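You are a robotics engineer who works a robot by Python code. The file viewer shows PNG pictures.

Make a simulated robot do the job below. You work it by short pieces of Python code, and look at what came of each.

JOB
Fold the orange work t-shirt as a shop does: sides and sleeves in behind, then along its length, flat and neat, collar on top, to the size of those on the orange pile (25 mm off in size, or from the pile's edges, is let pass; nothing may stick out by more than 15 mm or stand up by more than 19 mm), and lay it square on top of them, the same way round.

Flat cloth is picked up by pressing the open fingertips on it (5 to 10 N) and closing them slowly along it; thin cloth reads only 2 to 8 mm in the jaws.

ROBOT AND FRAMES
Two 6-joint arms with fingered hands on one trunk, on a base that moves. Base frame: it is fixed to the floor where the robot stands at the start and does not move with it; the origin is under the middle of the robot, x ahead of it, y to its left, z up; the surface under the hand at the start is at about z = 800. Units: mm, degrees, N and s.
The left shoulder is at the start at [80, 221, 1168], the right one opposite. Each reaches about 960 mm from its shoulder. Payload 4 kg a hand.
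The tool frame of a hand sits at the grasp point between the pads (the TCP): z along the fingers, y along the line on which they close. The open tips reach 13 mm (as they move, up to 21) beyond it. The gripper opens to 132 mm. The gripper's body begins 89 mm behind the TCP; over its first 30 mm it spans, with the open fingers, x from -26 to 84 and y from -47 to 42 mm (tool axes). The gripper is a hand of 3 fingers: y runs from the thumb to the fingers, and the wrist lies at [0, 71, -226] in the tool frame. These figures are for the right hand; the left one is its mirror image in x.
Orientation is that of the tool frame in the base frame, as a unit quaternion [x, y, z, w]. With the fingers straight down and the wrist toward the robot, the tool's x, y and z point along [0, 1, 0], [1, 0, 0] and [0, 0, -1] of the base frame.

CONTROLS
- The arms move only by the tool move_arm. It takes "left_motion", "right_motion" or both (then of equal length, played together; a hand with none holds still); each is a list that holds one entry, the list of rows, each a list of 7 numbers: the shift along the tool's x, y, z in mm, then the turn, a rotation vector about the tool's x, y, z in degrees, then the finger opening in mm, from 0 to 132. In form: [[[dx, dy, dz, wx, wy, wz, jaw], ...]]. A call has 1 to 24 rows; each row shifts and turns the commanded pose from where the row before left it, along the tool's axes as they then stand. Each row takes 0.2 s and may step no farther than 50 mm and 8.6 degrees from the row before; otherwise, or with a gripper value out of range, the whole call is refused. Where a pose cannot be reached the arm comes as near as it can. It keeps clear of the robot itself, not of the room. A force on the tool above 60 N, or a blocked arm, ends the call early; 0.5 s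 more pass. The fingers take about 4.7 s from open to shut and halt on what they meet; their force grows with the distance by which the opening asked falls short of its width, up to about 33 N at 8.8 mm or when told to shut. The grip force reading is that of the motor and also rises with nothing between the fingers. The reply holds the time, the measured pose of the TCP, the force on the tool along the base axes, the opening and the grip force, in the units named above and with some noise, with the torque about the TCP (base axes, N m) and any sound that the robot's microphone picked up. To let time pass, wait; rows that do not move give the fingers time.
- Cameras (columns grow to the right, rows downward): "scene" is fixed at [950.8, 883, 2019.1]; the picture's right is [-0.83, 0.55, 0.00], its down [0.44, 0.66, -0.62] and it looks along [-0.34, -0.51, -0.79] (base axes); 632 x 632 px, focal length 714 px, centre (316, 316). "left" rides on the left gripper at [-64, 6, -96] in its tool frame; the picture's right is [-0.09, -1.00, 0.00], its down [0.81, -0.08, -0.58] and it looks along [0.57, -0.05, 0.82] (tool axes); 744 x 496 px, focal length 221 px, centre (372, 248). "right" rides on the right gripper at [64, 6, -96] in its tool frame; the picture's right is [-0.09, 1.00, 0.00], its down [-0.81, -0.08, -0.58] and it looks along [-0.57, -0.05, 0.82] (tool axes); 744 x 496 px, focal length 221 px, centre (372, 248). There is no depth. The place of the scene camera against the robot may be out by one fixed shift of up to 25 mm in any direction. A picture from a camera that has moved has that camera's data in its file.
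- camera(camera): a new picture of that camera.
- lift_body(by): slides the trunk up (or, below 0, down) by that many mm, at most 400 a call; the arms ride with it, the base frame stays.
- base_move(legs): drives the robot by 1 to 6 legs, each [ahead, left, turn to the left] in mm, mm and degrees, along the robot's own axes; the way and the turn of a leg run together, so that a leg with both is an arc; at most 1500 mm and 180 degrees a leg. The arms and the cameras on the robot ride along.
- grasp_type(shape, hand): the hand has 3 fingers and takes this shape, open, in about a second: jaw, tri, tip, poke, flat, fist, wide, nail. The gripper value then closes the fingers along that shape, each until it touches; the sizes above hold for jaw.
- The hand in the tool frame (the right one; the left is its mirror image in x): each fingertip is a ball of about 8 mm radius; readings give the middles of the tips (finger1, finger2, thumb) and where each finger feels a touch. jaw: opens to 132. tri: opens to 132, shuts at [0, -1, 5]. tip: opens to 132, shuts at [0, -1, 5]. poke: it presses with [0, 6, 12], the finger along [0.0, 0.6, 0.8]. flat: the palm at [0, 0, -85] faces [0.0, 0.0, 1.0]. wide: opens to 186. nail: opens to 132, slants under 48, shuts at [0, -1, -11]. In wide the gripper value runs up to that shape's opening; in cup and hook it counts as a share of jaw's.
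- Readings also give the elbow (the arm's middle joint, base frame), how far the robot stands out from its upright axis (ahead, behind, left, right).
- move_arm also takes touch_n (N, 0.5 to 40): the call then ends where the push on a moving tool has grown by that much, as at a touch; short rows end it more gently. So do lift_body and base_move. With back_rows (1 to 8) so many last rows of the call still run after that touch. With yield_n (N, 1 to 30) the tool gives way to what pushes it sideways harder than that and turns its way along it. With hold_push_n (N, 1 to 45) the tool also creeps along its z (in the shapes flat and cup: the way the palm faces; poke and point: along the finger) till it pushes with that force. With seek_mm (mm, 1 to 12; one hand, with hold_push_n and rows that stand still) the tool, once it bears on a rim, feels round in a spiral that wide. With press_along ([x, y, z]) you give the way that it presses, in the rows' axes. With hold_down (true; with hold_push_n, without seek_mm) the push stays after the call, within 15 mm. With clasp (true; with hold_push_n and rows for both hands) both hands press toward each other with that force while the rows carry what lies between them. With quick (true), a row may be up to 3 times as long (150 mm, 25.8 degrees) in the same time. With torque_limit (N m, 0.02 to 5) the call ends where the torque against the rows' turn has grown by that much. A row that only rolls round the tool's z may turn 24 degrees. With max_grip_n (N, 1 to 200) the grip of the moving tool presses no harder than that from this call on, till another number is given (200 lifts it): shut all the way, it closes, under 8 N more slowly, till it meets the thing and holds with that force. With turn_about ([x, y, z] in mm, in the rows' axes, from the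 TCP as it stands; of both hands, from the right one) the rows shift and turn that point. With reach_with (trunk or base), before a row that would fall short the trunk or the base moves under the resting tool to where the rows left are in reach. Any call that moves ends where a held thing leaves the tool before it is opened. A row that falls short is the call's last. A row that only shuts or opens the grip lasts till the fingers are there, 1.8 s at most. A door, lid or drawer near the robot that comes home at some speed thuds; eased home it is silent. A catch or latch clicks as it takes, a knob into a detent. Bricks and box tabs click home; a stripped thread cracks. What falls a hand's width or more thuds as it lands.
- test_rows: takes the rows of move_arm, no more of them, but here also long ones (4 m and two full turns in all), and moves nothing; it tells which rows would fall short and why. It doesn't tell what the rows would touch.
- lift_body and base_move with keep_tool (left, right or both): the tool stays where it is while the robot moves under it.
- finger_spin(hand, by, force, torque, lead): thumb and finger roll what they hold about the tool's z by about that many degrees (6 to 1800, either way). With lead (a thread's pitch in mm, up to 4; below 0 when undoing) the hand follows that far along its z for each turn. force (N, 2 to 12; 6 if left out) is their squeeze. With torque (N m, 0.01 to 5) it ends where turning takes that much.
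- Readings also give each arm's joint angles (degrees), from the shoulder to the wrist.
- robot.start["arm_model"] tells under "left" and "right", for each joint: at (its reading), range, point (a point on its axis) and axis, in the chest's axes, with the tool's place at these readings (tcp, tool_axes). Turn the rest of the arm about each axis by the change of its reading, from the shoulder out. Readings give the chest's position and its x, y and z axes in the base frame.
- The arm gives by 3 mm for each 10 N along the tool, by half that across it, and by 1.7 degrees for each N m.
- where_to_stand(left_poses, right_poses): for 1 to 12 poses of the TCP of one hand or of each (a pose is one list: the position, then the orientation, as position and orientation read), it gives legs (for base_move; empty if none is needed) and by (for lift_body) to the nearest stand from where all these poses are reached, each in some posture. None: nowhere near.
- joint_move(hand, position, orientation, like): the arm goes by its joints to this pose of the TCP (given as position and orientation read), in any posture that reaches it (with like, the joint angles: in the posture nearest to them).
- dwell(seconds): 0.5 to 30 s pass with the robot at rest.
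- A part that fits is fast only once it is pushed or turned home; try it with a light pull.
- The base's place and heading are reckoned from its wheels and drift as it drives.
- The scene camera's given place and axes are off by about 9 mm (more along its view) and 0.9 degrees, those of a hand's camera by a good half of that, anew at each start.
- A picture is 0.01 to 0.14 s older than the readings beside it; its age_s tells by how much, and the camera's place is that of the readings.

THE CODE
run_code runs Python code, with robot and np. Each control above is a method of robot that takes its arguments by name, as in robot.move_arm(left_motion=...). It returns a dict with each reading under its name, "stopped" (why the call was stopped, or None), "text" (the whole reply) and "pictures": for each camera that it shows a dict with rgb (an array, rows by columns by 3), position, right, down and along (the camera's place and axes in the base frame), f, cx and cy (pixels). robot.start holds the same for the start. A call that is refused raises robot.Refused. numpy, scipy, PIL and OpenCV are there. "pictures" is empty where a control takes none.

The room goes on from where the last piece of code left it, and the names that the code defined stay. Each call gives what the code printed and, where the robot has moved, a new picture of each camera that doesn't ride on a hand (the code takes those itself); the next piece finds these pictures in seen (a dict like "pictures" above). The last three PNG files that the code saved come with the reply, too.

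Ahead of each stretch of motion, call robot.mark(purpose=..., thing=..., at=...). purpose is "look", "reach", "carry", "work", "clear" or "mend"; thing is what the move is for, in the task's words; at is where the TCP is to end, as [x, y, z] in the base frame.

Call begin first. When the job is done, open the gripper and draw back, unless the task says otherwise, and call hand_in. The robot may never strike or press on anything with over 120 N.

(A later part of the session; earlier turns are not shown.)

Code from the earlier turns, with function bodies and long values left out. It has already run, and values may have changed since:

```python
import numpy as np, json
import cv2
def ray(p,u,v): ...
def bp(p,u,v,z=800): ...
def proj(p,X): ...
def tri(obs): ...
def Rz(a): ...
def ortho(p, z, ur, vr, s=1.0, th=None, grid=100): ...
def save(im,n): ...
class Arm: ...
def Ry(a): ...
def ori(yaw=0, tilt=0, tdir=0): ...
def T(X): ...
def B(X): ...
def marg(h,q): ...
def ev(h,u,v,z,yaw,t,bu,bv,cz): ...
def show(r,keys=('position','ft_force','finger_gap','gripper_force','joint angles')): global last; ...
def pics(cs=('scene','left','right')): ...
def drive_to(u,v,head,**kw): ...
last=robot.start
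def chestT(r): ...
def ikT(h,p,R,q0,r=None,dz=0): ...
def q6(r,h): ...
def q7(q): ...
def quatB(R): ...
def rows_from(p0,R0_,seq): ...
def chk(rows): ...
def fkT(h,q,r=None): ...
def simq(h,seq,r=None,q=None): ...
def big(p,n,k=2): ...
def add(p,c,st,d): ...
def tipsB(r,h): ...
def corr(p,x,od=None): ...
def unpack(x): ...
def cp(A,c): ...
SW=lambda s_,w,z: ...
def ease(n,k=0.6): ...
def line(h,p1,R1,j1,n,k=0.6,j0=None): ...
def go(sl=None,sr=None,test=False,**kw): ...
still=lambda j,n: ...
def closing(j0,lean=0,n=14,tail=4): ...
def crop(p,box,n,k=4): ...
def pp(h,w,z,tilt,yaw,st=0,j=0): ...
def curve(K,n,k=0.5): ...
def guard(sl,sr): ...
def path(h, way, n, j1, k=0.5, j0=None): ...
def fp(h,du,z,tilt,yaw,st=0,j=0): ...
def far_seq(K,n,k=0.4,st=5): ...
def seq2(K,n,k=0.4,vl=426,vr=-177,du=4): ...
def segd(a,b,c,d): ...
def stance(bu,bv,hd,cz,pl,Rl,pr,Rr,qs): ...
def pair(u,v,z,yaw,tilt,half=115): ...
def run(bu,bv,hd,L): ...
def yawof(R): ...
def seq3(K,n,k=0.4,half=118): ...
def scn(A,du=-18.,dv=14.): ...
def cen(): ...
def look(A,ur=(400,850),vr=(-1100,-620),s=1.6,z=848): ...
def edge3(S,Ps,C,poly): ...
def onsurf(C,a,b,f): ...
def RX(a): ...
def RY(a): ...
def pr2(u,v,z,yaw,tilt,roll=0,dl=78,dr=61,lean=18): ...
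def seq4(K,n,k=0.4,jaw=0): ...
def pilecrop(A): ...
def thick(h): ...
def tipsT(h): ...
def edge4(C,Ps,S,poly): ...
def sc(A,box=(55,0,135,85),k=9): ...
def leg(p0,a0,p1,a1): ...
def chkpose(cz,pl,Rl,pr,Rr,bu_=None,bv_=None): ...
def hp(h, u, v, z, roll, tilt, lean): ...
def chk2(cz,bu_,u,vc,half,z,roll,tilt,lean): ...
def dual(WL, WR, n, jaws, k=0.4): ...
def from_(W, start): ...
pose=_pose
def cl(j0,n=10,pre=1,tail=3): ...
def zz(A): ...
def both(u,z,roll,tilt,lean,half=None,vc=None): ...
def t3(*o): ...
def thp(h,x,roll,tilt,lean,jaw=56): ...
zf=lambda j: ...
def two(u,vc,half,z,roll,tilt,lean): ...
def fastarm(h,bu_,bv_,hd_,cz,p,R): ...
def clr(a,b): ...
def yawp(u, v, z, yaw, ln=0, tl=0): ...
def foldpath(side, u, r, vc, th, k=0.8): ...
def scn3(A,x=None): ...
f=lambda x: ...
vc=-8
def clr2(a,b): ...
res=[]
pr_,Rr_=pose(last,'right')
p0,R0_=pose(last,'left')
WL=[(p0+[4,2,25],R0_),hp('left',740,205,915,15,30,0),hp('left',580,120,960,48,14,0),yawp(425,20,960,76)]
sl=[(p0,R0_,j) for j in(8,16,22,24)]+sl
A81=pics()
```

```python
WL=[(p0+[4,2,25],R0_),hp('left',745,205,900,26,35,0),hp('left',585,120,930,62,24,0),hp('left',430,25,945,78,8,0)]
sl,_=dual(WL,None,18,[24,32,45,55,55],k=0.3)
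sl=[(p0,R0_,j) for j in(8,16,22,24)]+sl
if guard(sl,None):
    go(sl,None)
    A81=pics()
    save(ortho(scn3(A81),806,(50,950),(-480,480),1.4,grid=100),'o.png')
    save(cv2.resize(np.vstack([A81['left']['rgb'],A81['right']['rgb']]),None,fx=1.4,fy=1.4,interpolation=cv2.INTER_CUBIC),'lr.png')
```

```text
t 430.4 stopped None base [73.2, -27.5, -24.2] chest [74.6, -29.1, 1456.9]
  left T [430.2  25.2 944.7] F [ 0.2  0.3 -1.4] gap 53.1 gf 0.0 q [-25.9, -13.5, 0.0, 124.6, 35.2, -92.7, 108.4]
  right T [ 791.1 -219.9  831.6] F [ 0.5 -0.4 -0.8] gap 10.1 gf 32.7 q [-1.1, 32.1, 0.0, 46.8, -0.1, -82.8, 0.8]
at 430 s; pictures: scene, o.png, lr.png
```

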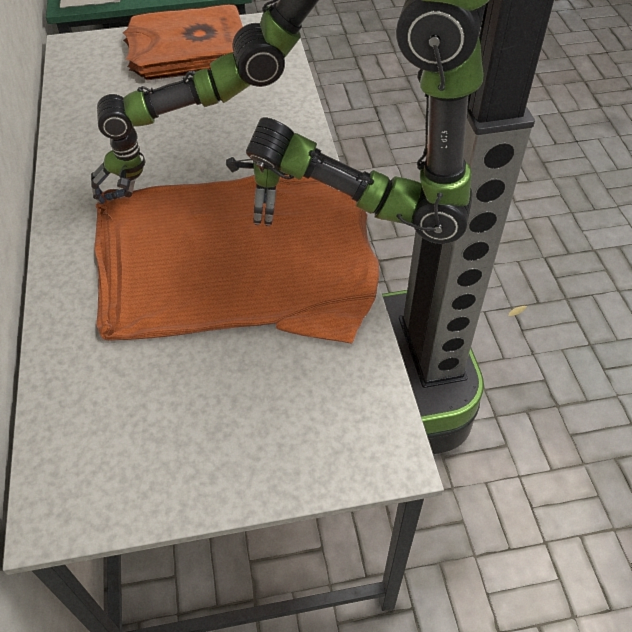

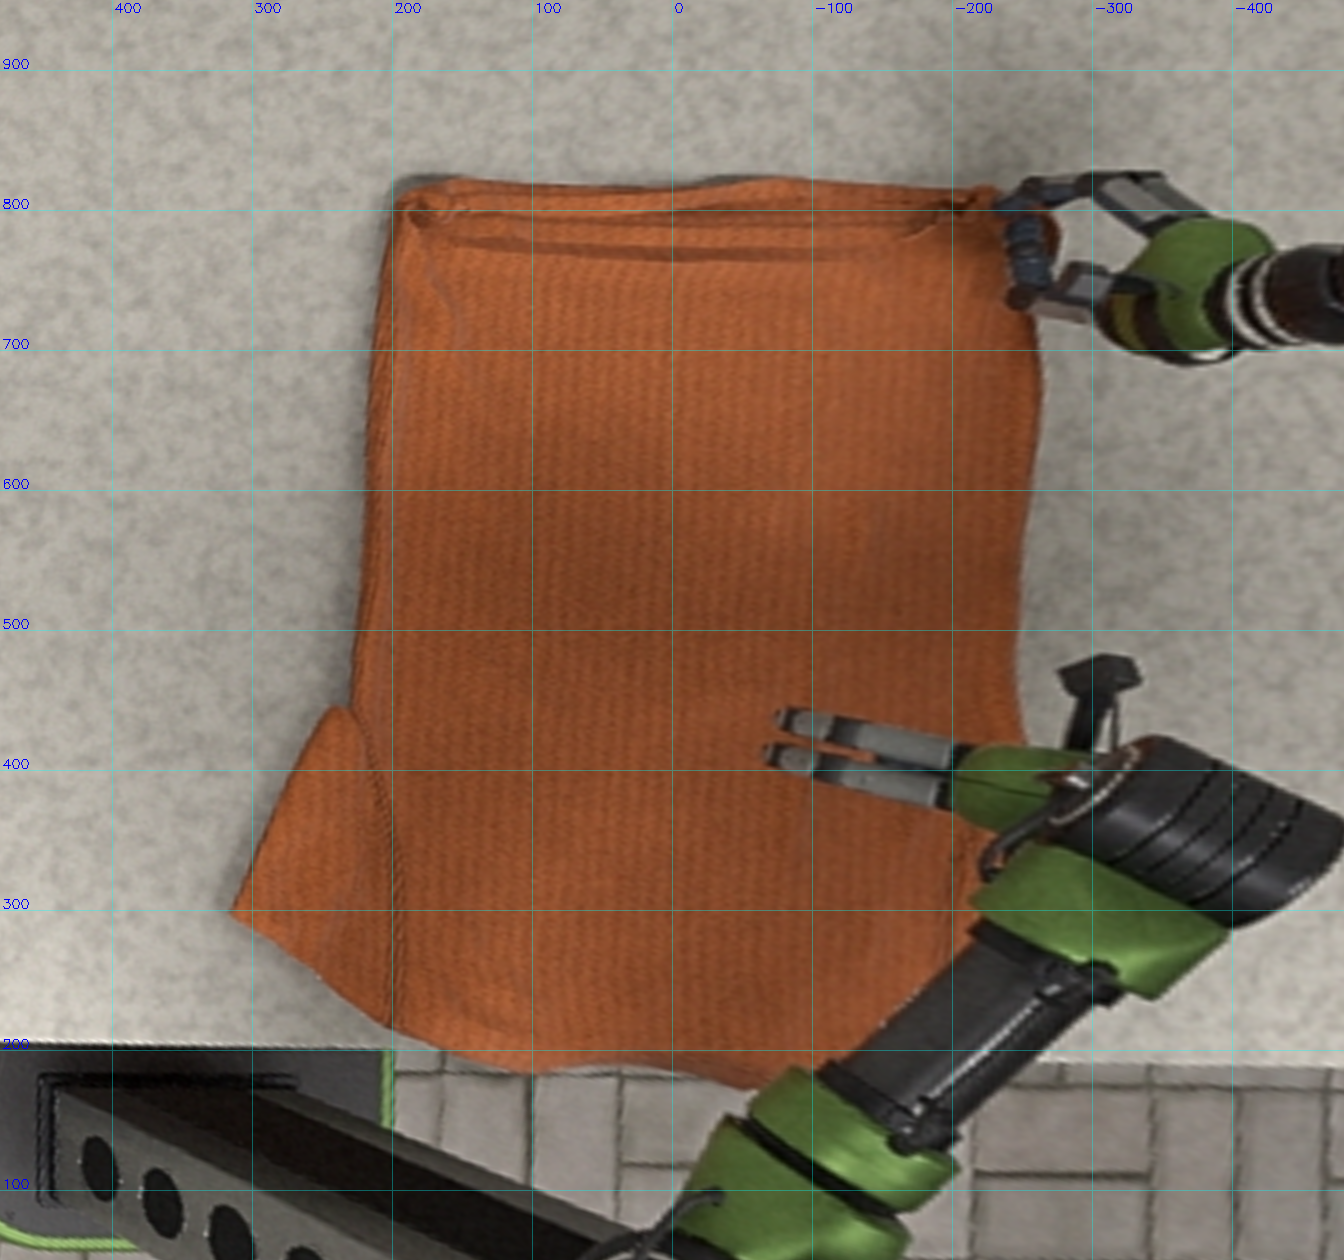

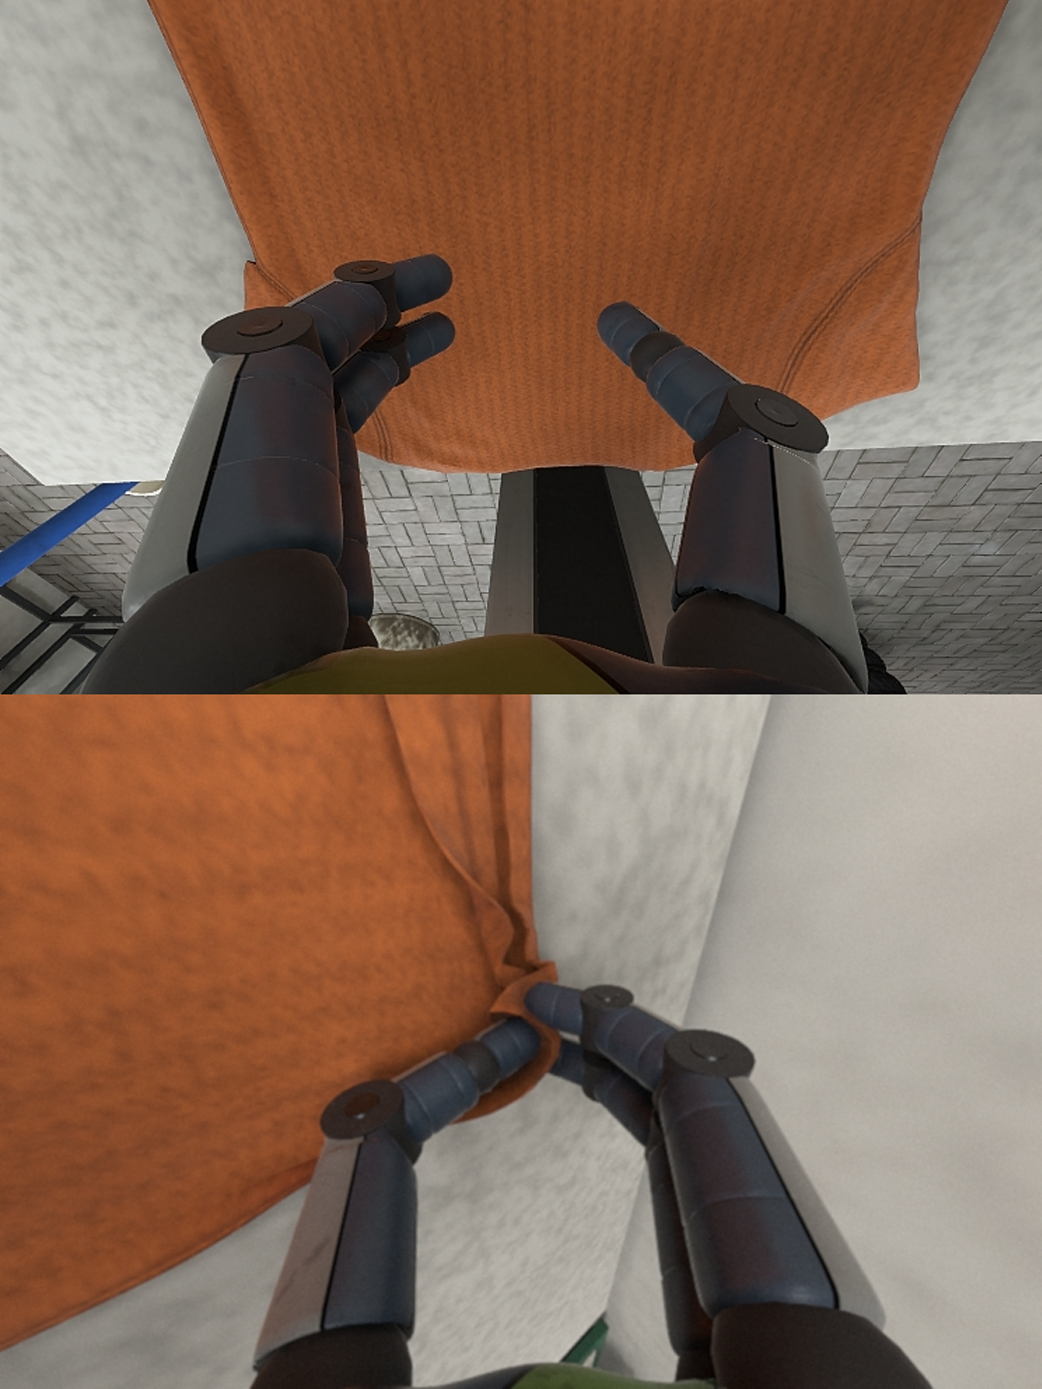

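```python
p0,R0_=pose(last,'right')
WR=[(p0+[6,-3,22],R0_),hp('right',795,-226,885,22,31,0),hp('right',785,-228,912,50,22,0)]
robot.mark(purpose='mend',thing='hem of the orange work t-shirt (let it settle flat)',at=B(WR[-1][0]).tolist())
_,sr=dual(None,WR,10,[26,36,46,52],k=0.3)
sr=[(p0,R0_,j) for j in(8,16,22,26)]+sr
if guard(None,sr):
    go(None,sr)
A82=pics()
save(ortho(scn3(A82),806,(50,950),(-480,480),1.4,grid=100),'o.png');big(A82['right'],'r.png',2);crop(A82['scene'],(70,160,190,360),'c.png',7)
```

```text
t 434.3 stopped None base [73.2, -27.5, -24.2] chest [74.8, -29.5, 1456.9]
  left T [430.4  25.1 944.8] F [ 0.4  0.3 -1.6] gap 53.1 gf 0.1 q [-25.8, -13.5, 0.0, 124.6, 35.3, -92.8, 108.3]
  right T [ 784.9 -228.1  911.7] F [ 0.7 -0.4 -0.4] gap 51.4 gf 0.0 q [5.1, 35.1, 0.0, 55.8, 29.4, -98.7, 41.6]
at 434 s; pictures: scene, o.png, r.png, c.png
```

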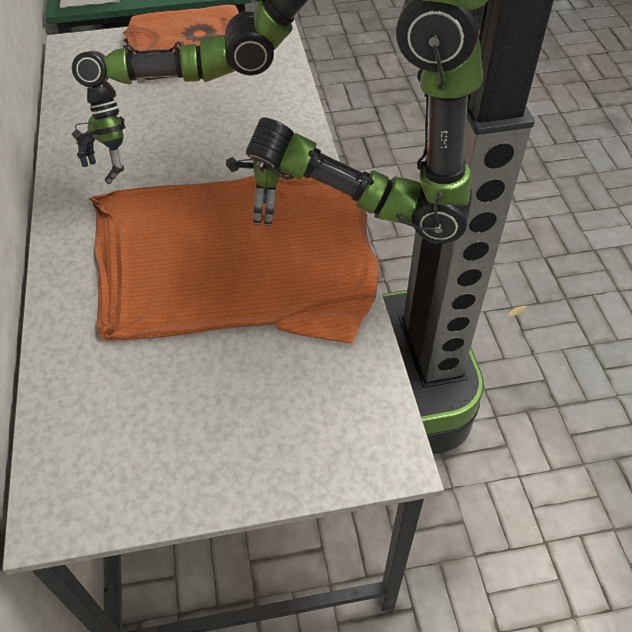

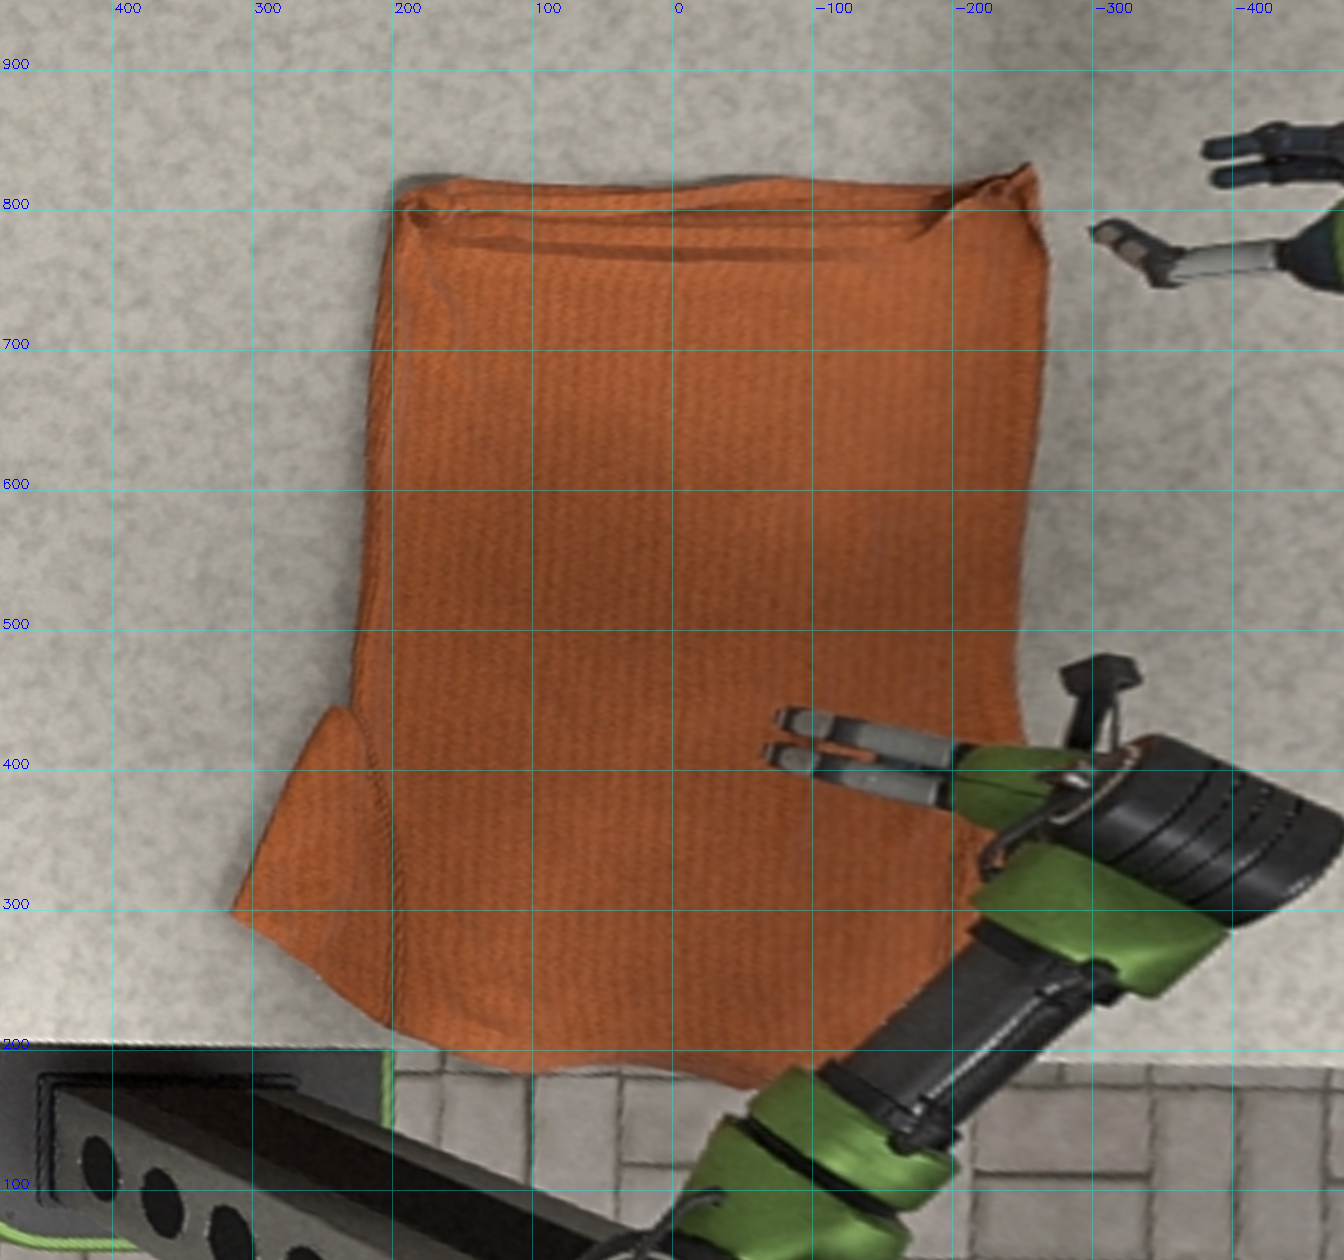

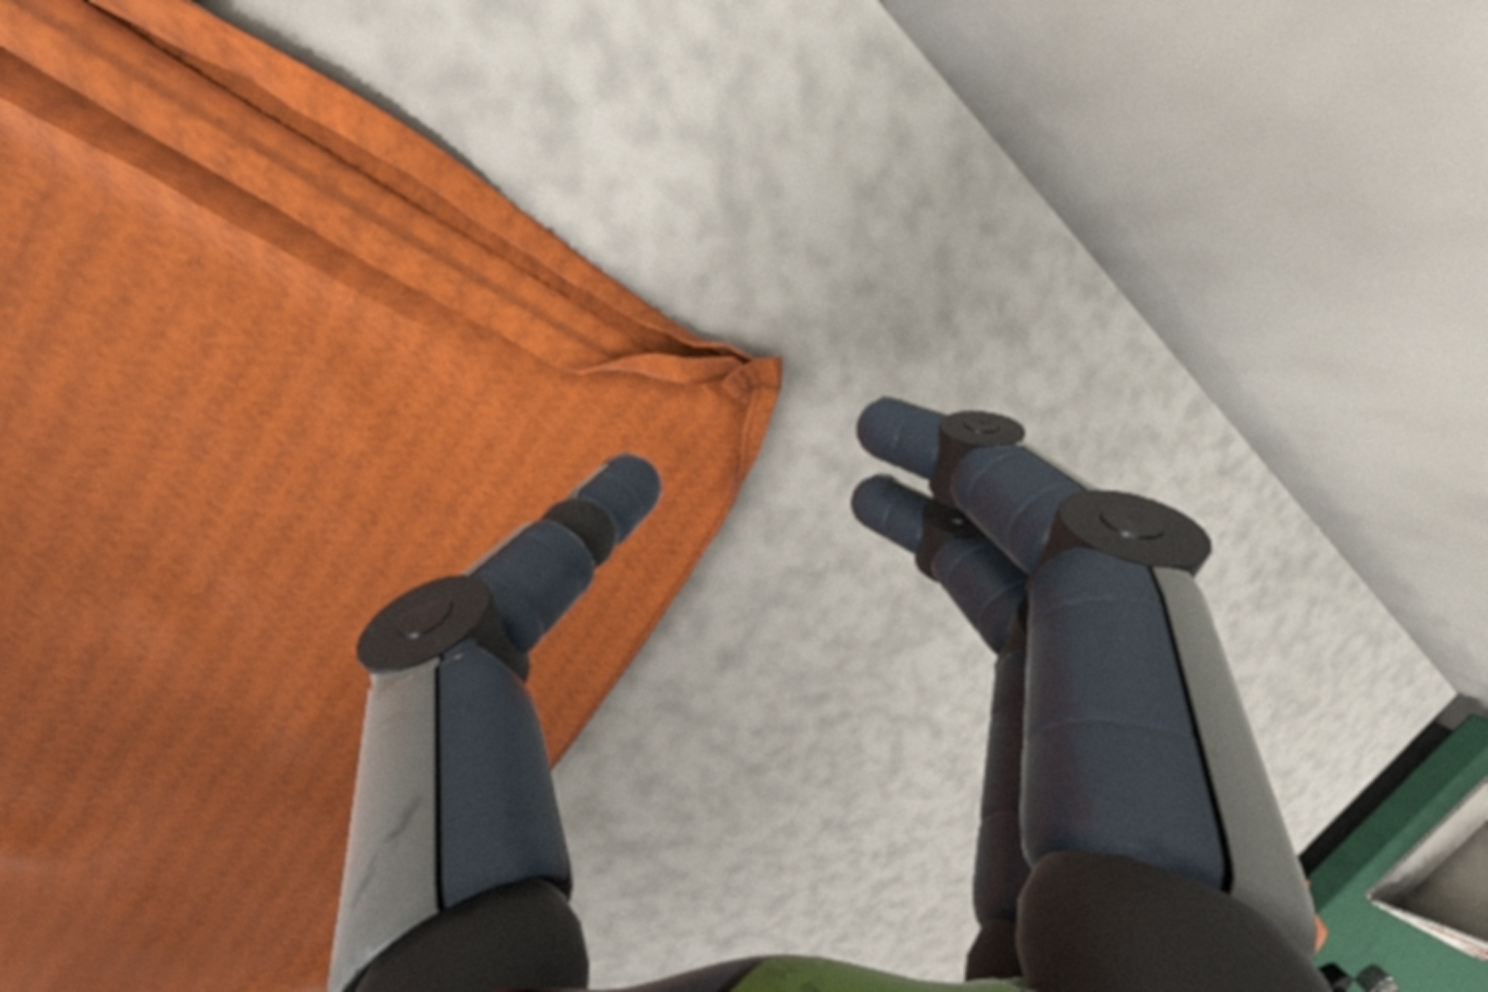

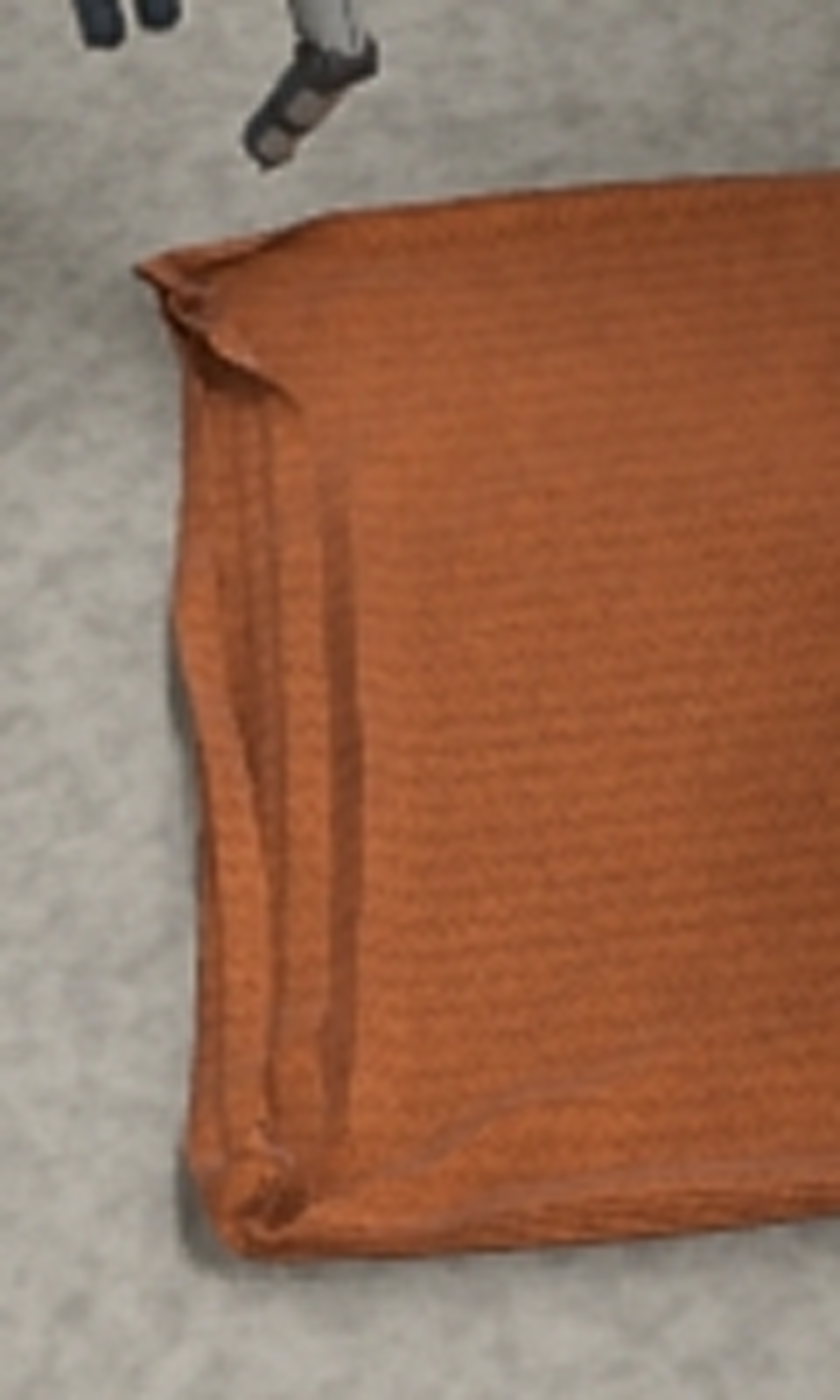

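```python
RC=cp(A82,'right');S=scn3(A82)
print('hinge',[T(bp(RC,x/2,y/2,809)).round(0)[:2] for x,y in[(690,352),(600,300),(450,215),(300,125),(100,5)]])
print('outer',[T(bp(RC,x/2,y/2,808)).round(0)[:2] for x,y in[(780,358),(700,338),(600,275),(450,148),(210,0)]])
for z in(812,820,828): print('edge',z,[T(bp(RC,x/2,y/2,z)).round(0)[:2] for x,y in[(640,355),(580,372),(450,315),(250,185),(0,45)]])
poly=np.array([(70+x/7,160+y/7) for x,y in[(215,335),(260,370),(300,408),(318,470),(325,600),(330,800),(325,1000)]])
print(edge4(RC,[(x/2,y/2) for x,y in[(640,355),(580,372),(450,315),(250,185)]],S,poly))
crop(A82['right'],(220,100,440,290),'r.png',6)
res=[];vc=-11
for hd_ in range(15,56,10):
  for bu_ in(70,100,130):
    for bv_ in range(-240,200,40):
      for cz in(1420,1457):
        m=1e9;dd=(1e9,)
        for th in(0,45,90,135,180):
            a=fastarm('left',bu_,bv_,hd_,cz,*yawp(*foldpath(1,340,150,vc,th),68+22*th/180,ln=15*th/180,tl=10*np.sin(np.radians(th))))
            u,v,z=foldpath(1,790,60,vc,th);b=fastarm('right',bu_,bv_,hd_,cz,*hp('right',u,v,z,90,0,15*th/180))
            m=min(m,a[0],b[0])
            if m<5: break
            dd=min(dd,clr2(a[1],b[1])+(th,))
        m=min(m,fastarm('right',bu_,bv_,hd_,cz,*hp('right',800,-200,835,90,15,25))[0])
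        if m>=5: res.append((round(dd[0]),dd[1:],round(m),hd_,bu_,bv_,cz))
res.sort(reverse=True);print(*res[:14],sep='\n')
```

```text
hinge [array([ 812., -204.]), array([ 809., -161.]), array([ 806., -102.]), array([804., -53.]), array([802.,  -0.])]
outer [array([ 832., -242.]), array([ 819., -205.]), array([ 818., -157.]), array([826., -93.]), array([822., -21.])]
edge 812 [array([ 799., -186.]), array([ 779., -168.]), array([ 773., -117.]), array([778., -48.]), array([777.,  14.])]
edge 820 [array([ 799., -186.]), array([ 780., -169.]), array([ 774., -119.]), array([779., -54.]), array([778.,   6.])]
edge 828 [array([ 799., -186.]), array([ 780., -170.]), array([ 775., -122.]), array([779., -59.]), array([778.,  -1.])]
[(array([ 799., -186.,  826.]), np.float64(0.0)), (array([ 778., -167.,  801.]), np.float64(0.0)), (array([ 772., -116.,  810.]), np.float64(0.0)), (array([ 786., -108.,  900.]), np.float64(0.2))]
(194, (1, 0, 180), 6, 35, 130, -40, 1457)
(179, (1, 0, 180), 7, 55, 70, -80, 1457)
(177, (1, 0, 180), 7, 35, 100, 0, 1457)
(175, (1, 0, 180), 7, 45, 100, -40, 1457)
(172, (1, 0, 180), 10, 25, 130, 40, 1457)
(172, (1, 0, 180), 6, 45, 130, -40, 1457)
(171, (1, 0, 180), 9, 35, 130, 0, 1457)
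(164, (1, 0, 180), 5, 45, 70, 0, 1457)
(162, (1, 0, 180), 6, 35, 70, 0, 1420)
(160, (1, 0, 180), 9, 55, 70, -40, 1457)
(159, (1, 0, 180), 7, 35, 100, 40, 1457)
(157, (1, 0, 180), 8, 25, 100, 40, 1420)
(155, (1, 0, 180), 11, 45, 100, 0, 1457)
(154, (1, 0, 180), 6, 25, 130, 80, 1457)
at 434 s; pictures: r.png
```

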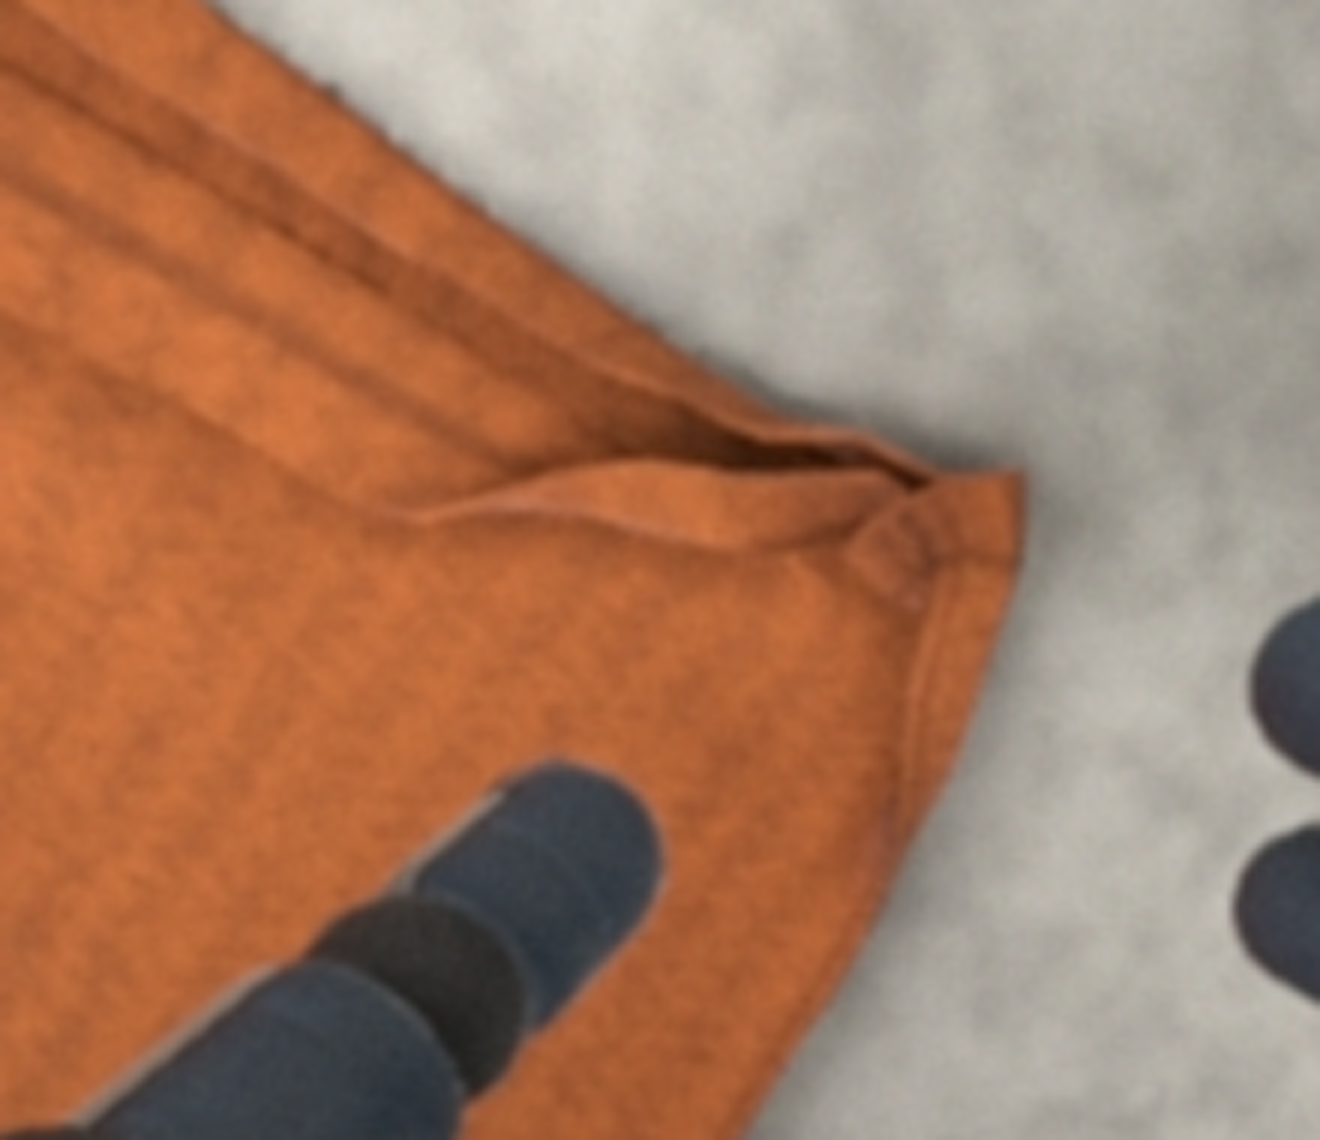

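```python
robot.mark(purpose='reach',thing='left sleeve of the orange work t-shirt',at=B([340,285,820]).tolist())
x,y,a=last['robot x, y, heading'];b0=T([x,y,0])[:2];a0=a+23
r=robot.base_move(legs=[leg(b0,a0,np.array([112,-10]),35)],keep_tool='right');show(r)
A83=pics()
save(ortho(scn3(A83),806,(50,950),(-480,480),1.4,grid=100),'o.png');big(A83['right'],'r.png',2);big(A83['left'],'l.png',2)
```

```text
t 439.9 stopped None base [96.5, -51.6, 12.4] chest [100.3, -54.8, 1456.9]
  left T [382.4 216.3 944.8] F [ 0.   0.4 -1.2] gap 53.1 gf 0.0 q [-25.7, -13.3, 0.0, 124.4, 35.3, -92.8, 108.3]
  right T [ 786.6 -226.   911.9] F [1.3 0.9 0. ] gap 51.5 gf 0.0 q [52.6, 12.3, 0.0, 90.8, 29.4, -115.1, 37.4]
at 440 s; pictures: scene, o.png, r.png, l.png
```

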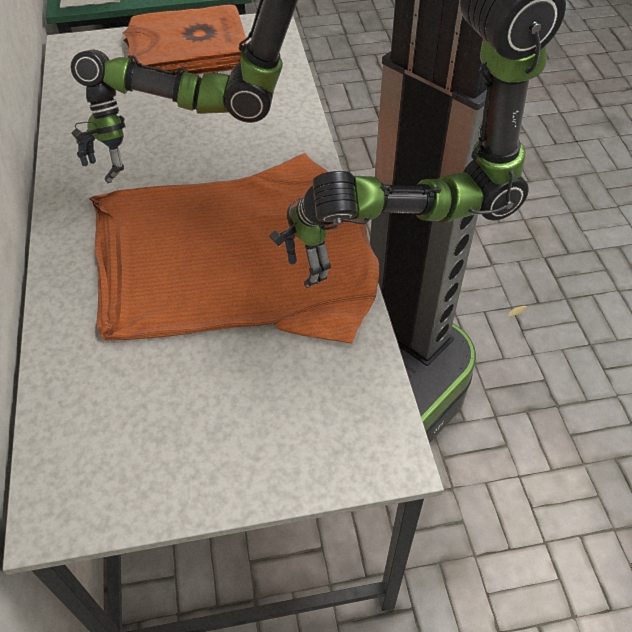

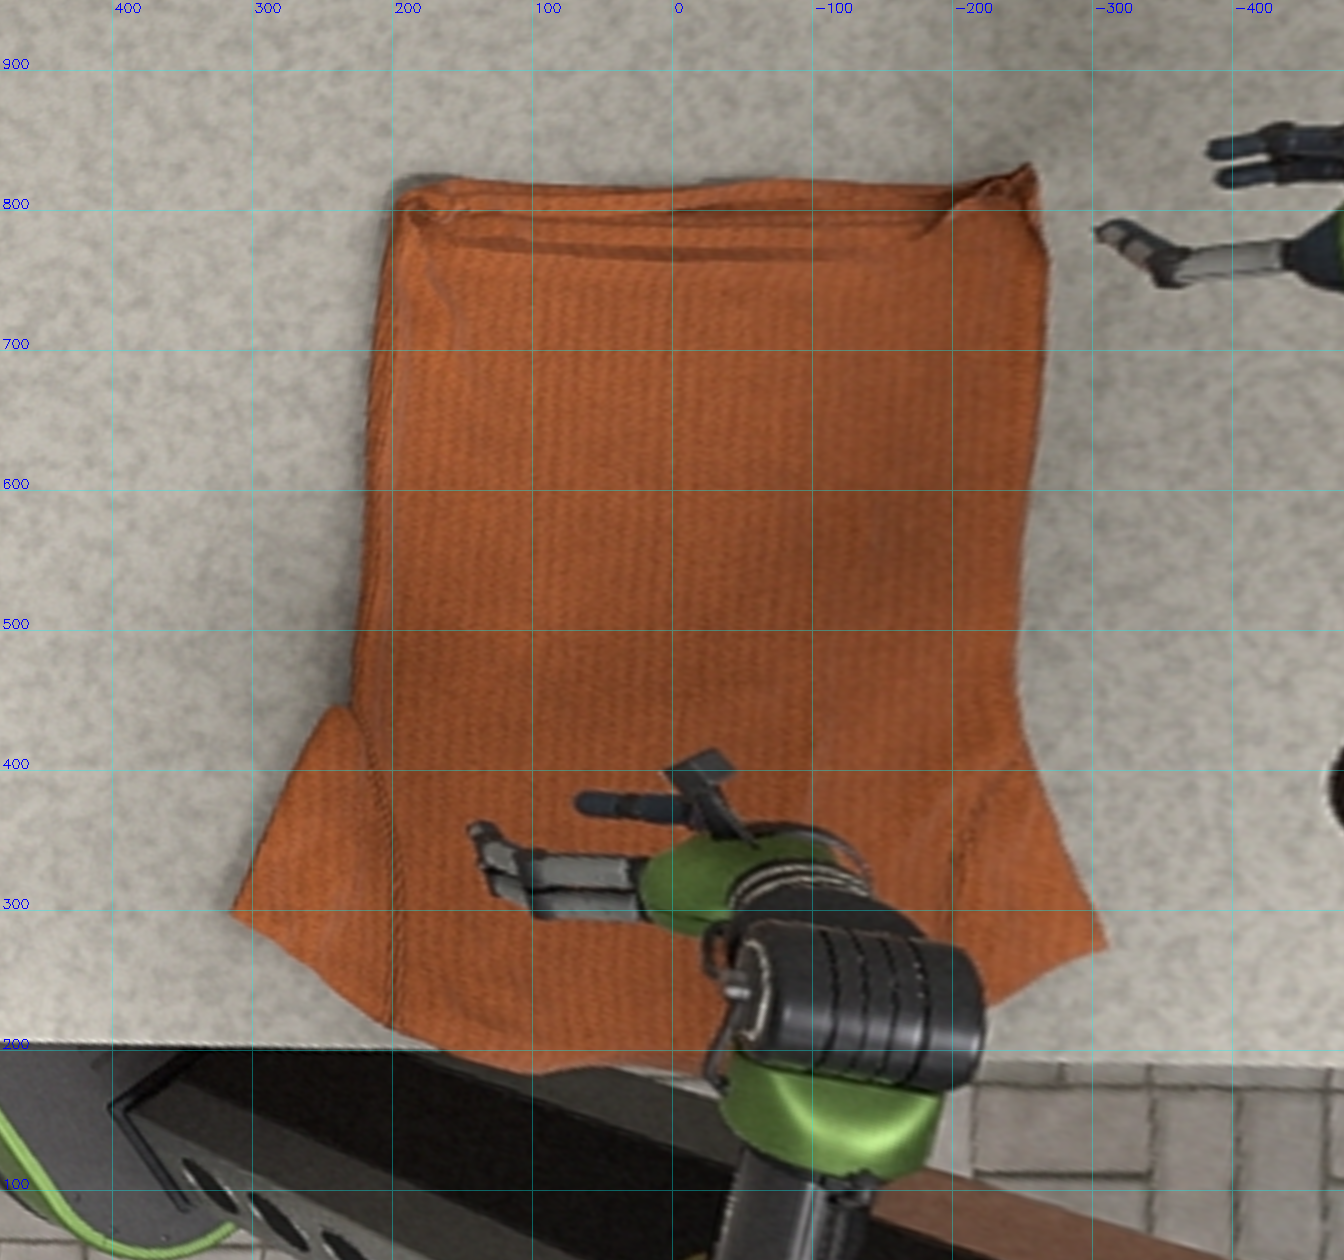

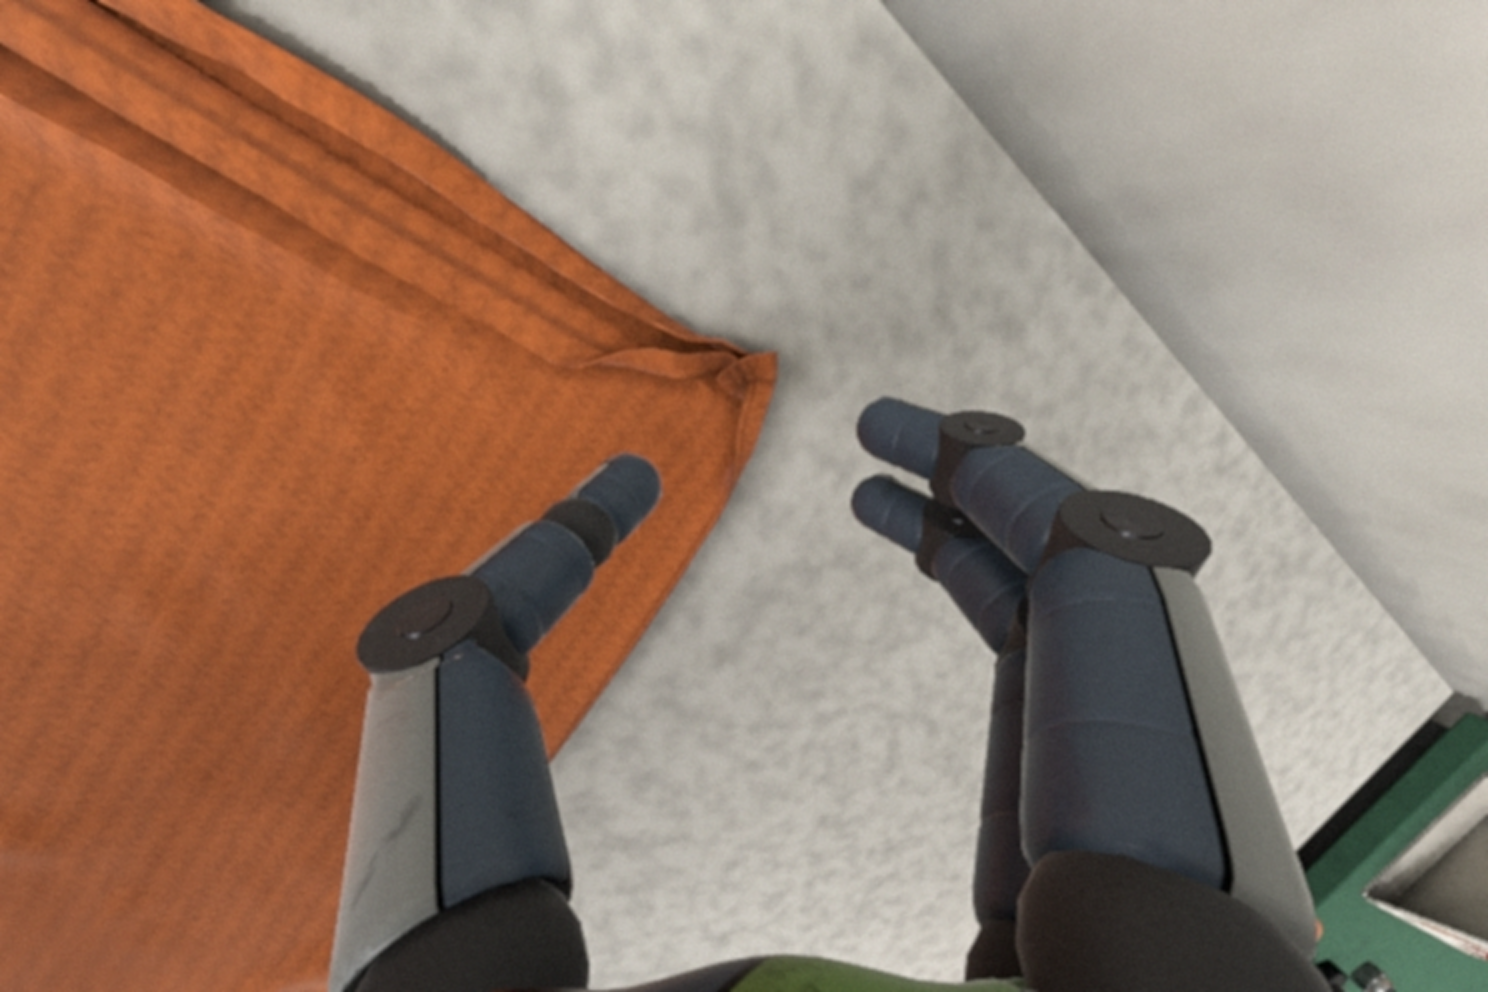

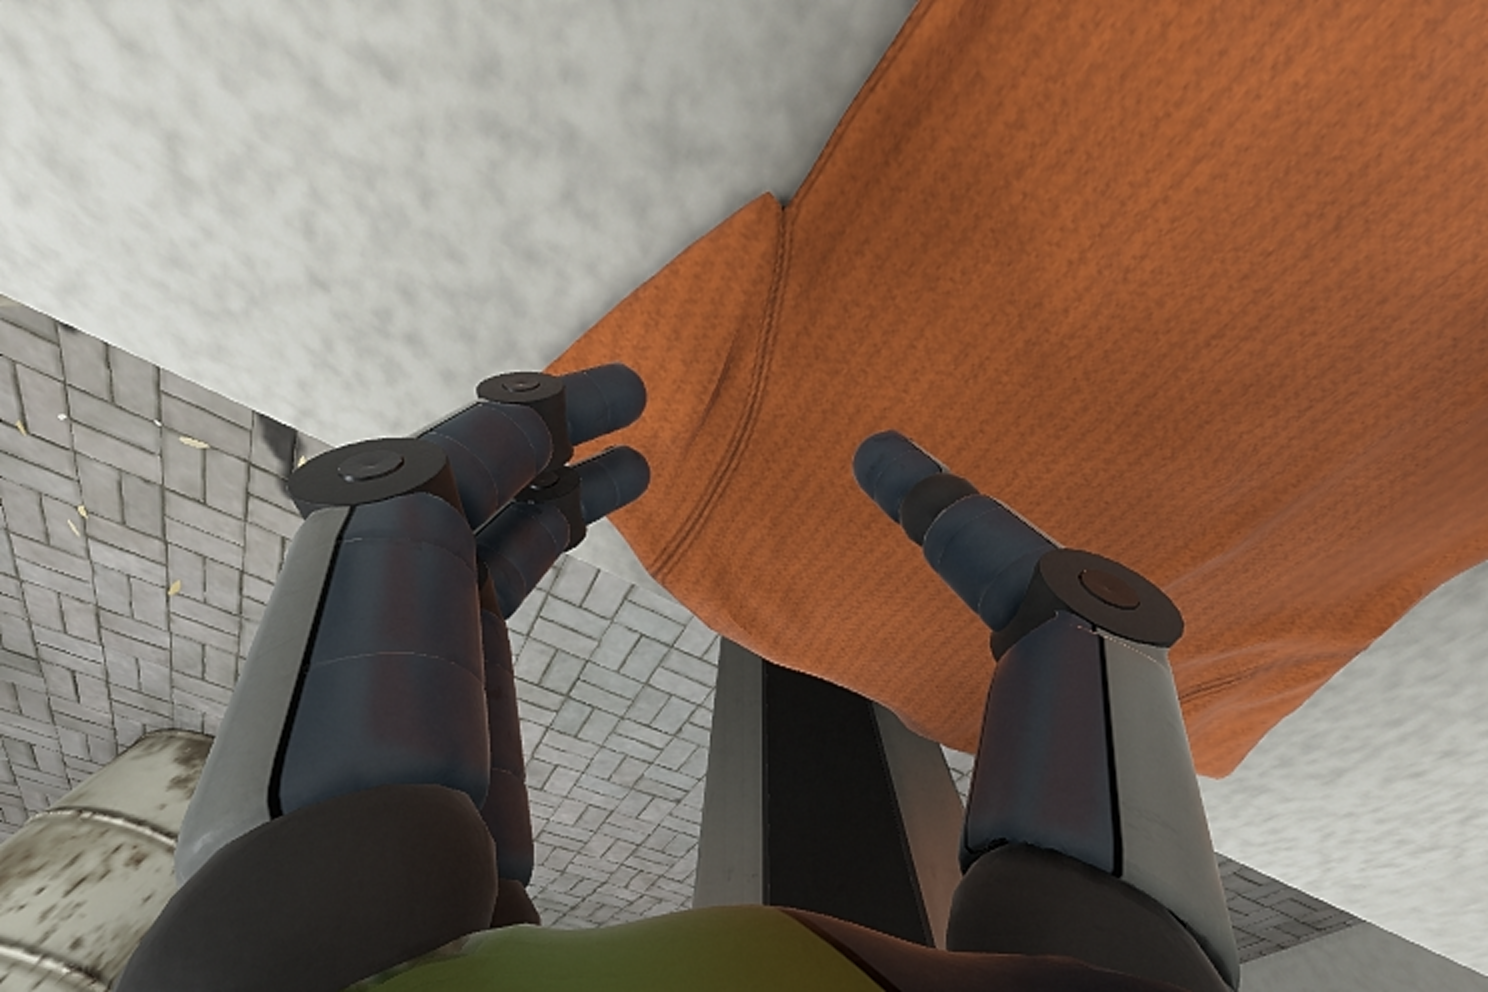

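```python
def fip(x,roll,tilt,lean,jaw=64):
    _,R=hp('right',0,0,0,roll,tilt,lean);return np.array(x,float)-R@np.array([-12,jaw/2+8.5,5.5]),R
WR=[fip((789,-232,850),80,15,20),fip((790,-222,818),86,13,25),fip((794,-170,816.5),86,13,25),fip((795,-60,816.5),86,13,25)]
robot.mark(purpose='mend',thing='hem of the orange work t-shirt (smooth the turned-up band)',at=B(fip((793,150,817),86,13,25)[0]).tolist())
_,sr=dual(None,WR,22,[52,60,64,64,64],k=0.2)
if guard(None,sr): go(None,sr)
A84=pics();print(tipsT('right'))
save(ortho(scn3(A84),806,(600,950),(-380,320),2,grid=100),'o.png');big(A84['right'],'r.png',2)
```

```text
t 444.8 stopped None base [96.5, -51.6, 12.4] chest [100.6, -54.3, 1456.9]
  left T [382.4 216.5 944.8] F [ 0.3  0.4 -1.4] gap 53.1 gf 0.1 q [-25.8, -13.4, 0.0, 124.5, 35.3, -92.8, 108.3]
  right T [799.2 -25.5 840.6] F [-0.2 -0.8 -0.9] gap 63.0 gf 0.0 q [40.4, 13.6, 0.0, 67.9, 65.0, -87.1, 65.7]
[array([818. , -58.4, 824.8]), array([794.8, -59.2, 817.6]), array([793.7,  14. , 853.3])]
at 445 s; pictures: scene, o.png, r.png
```

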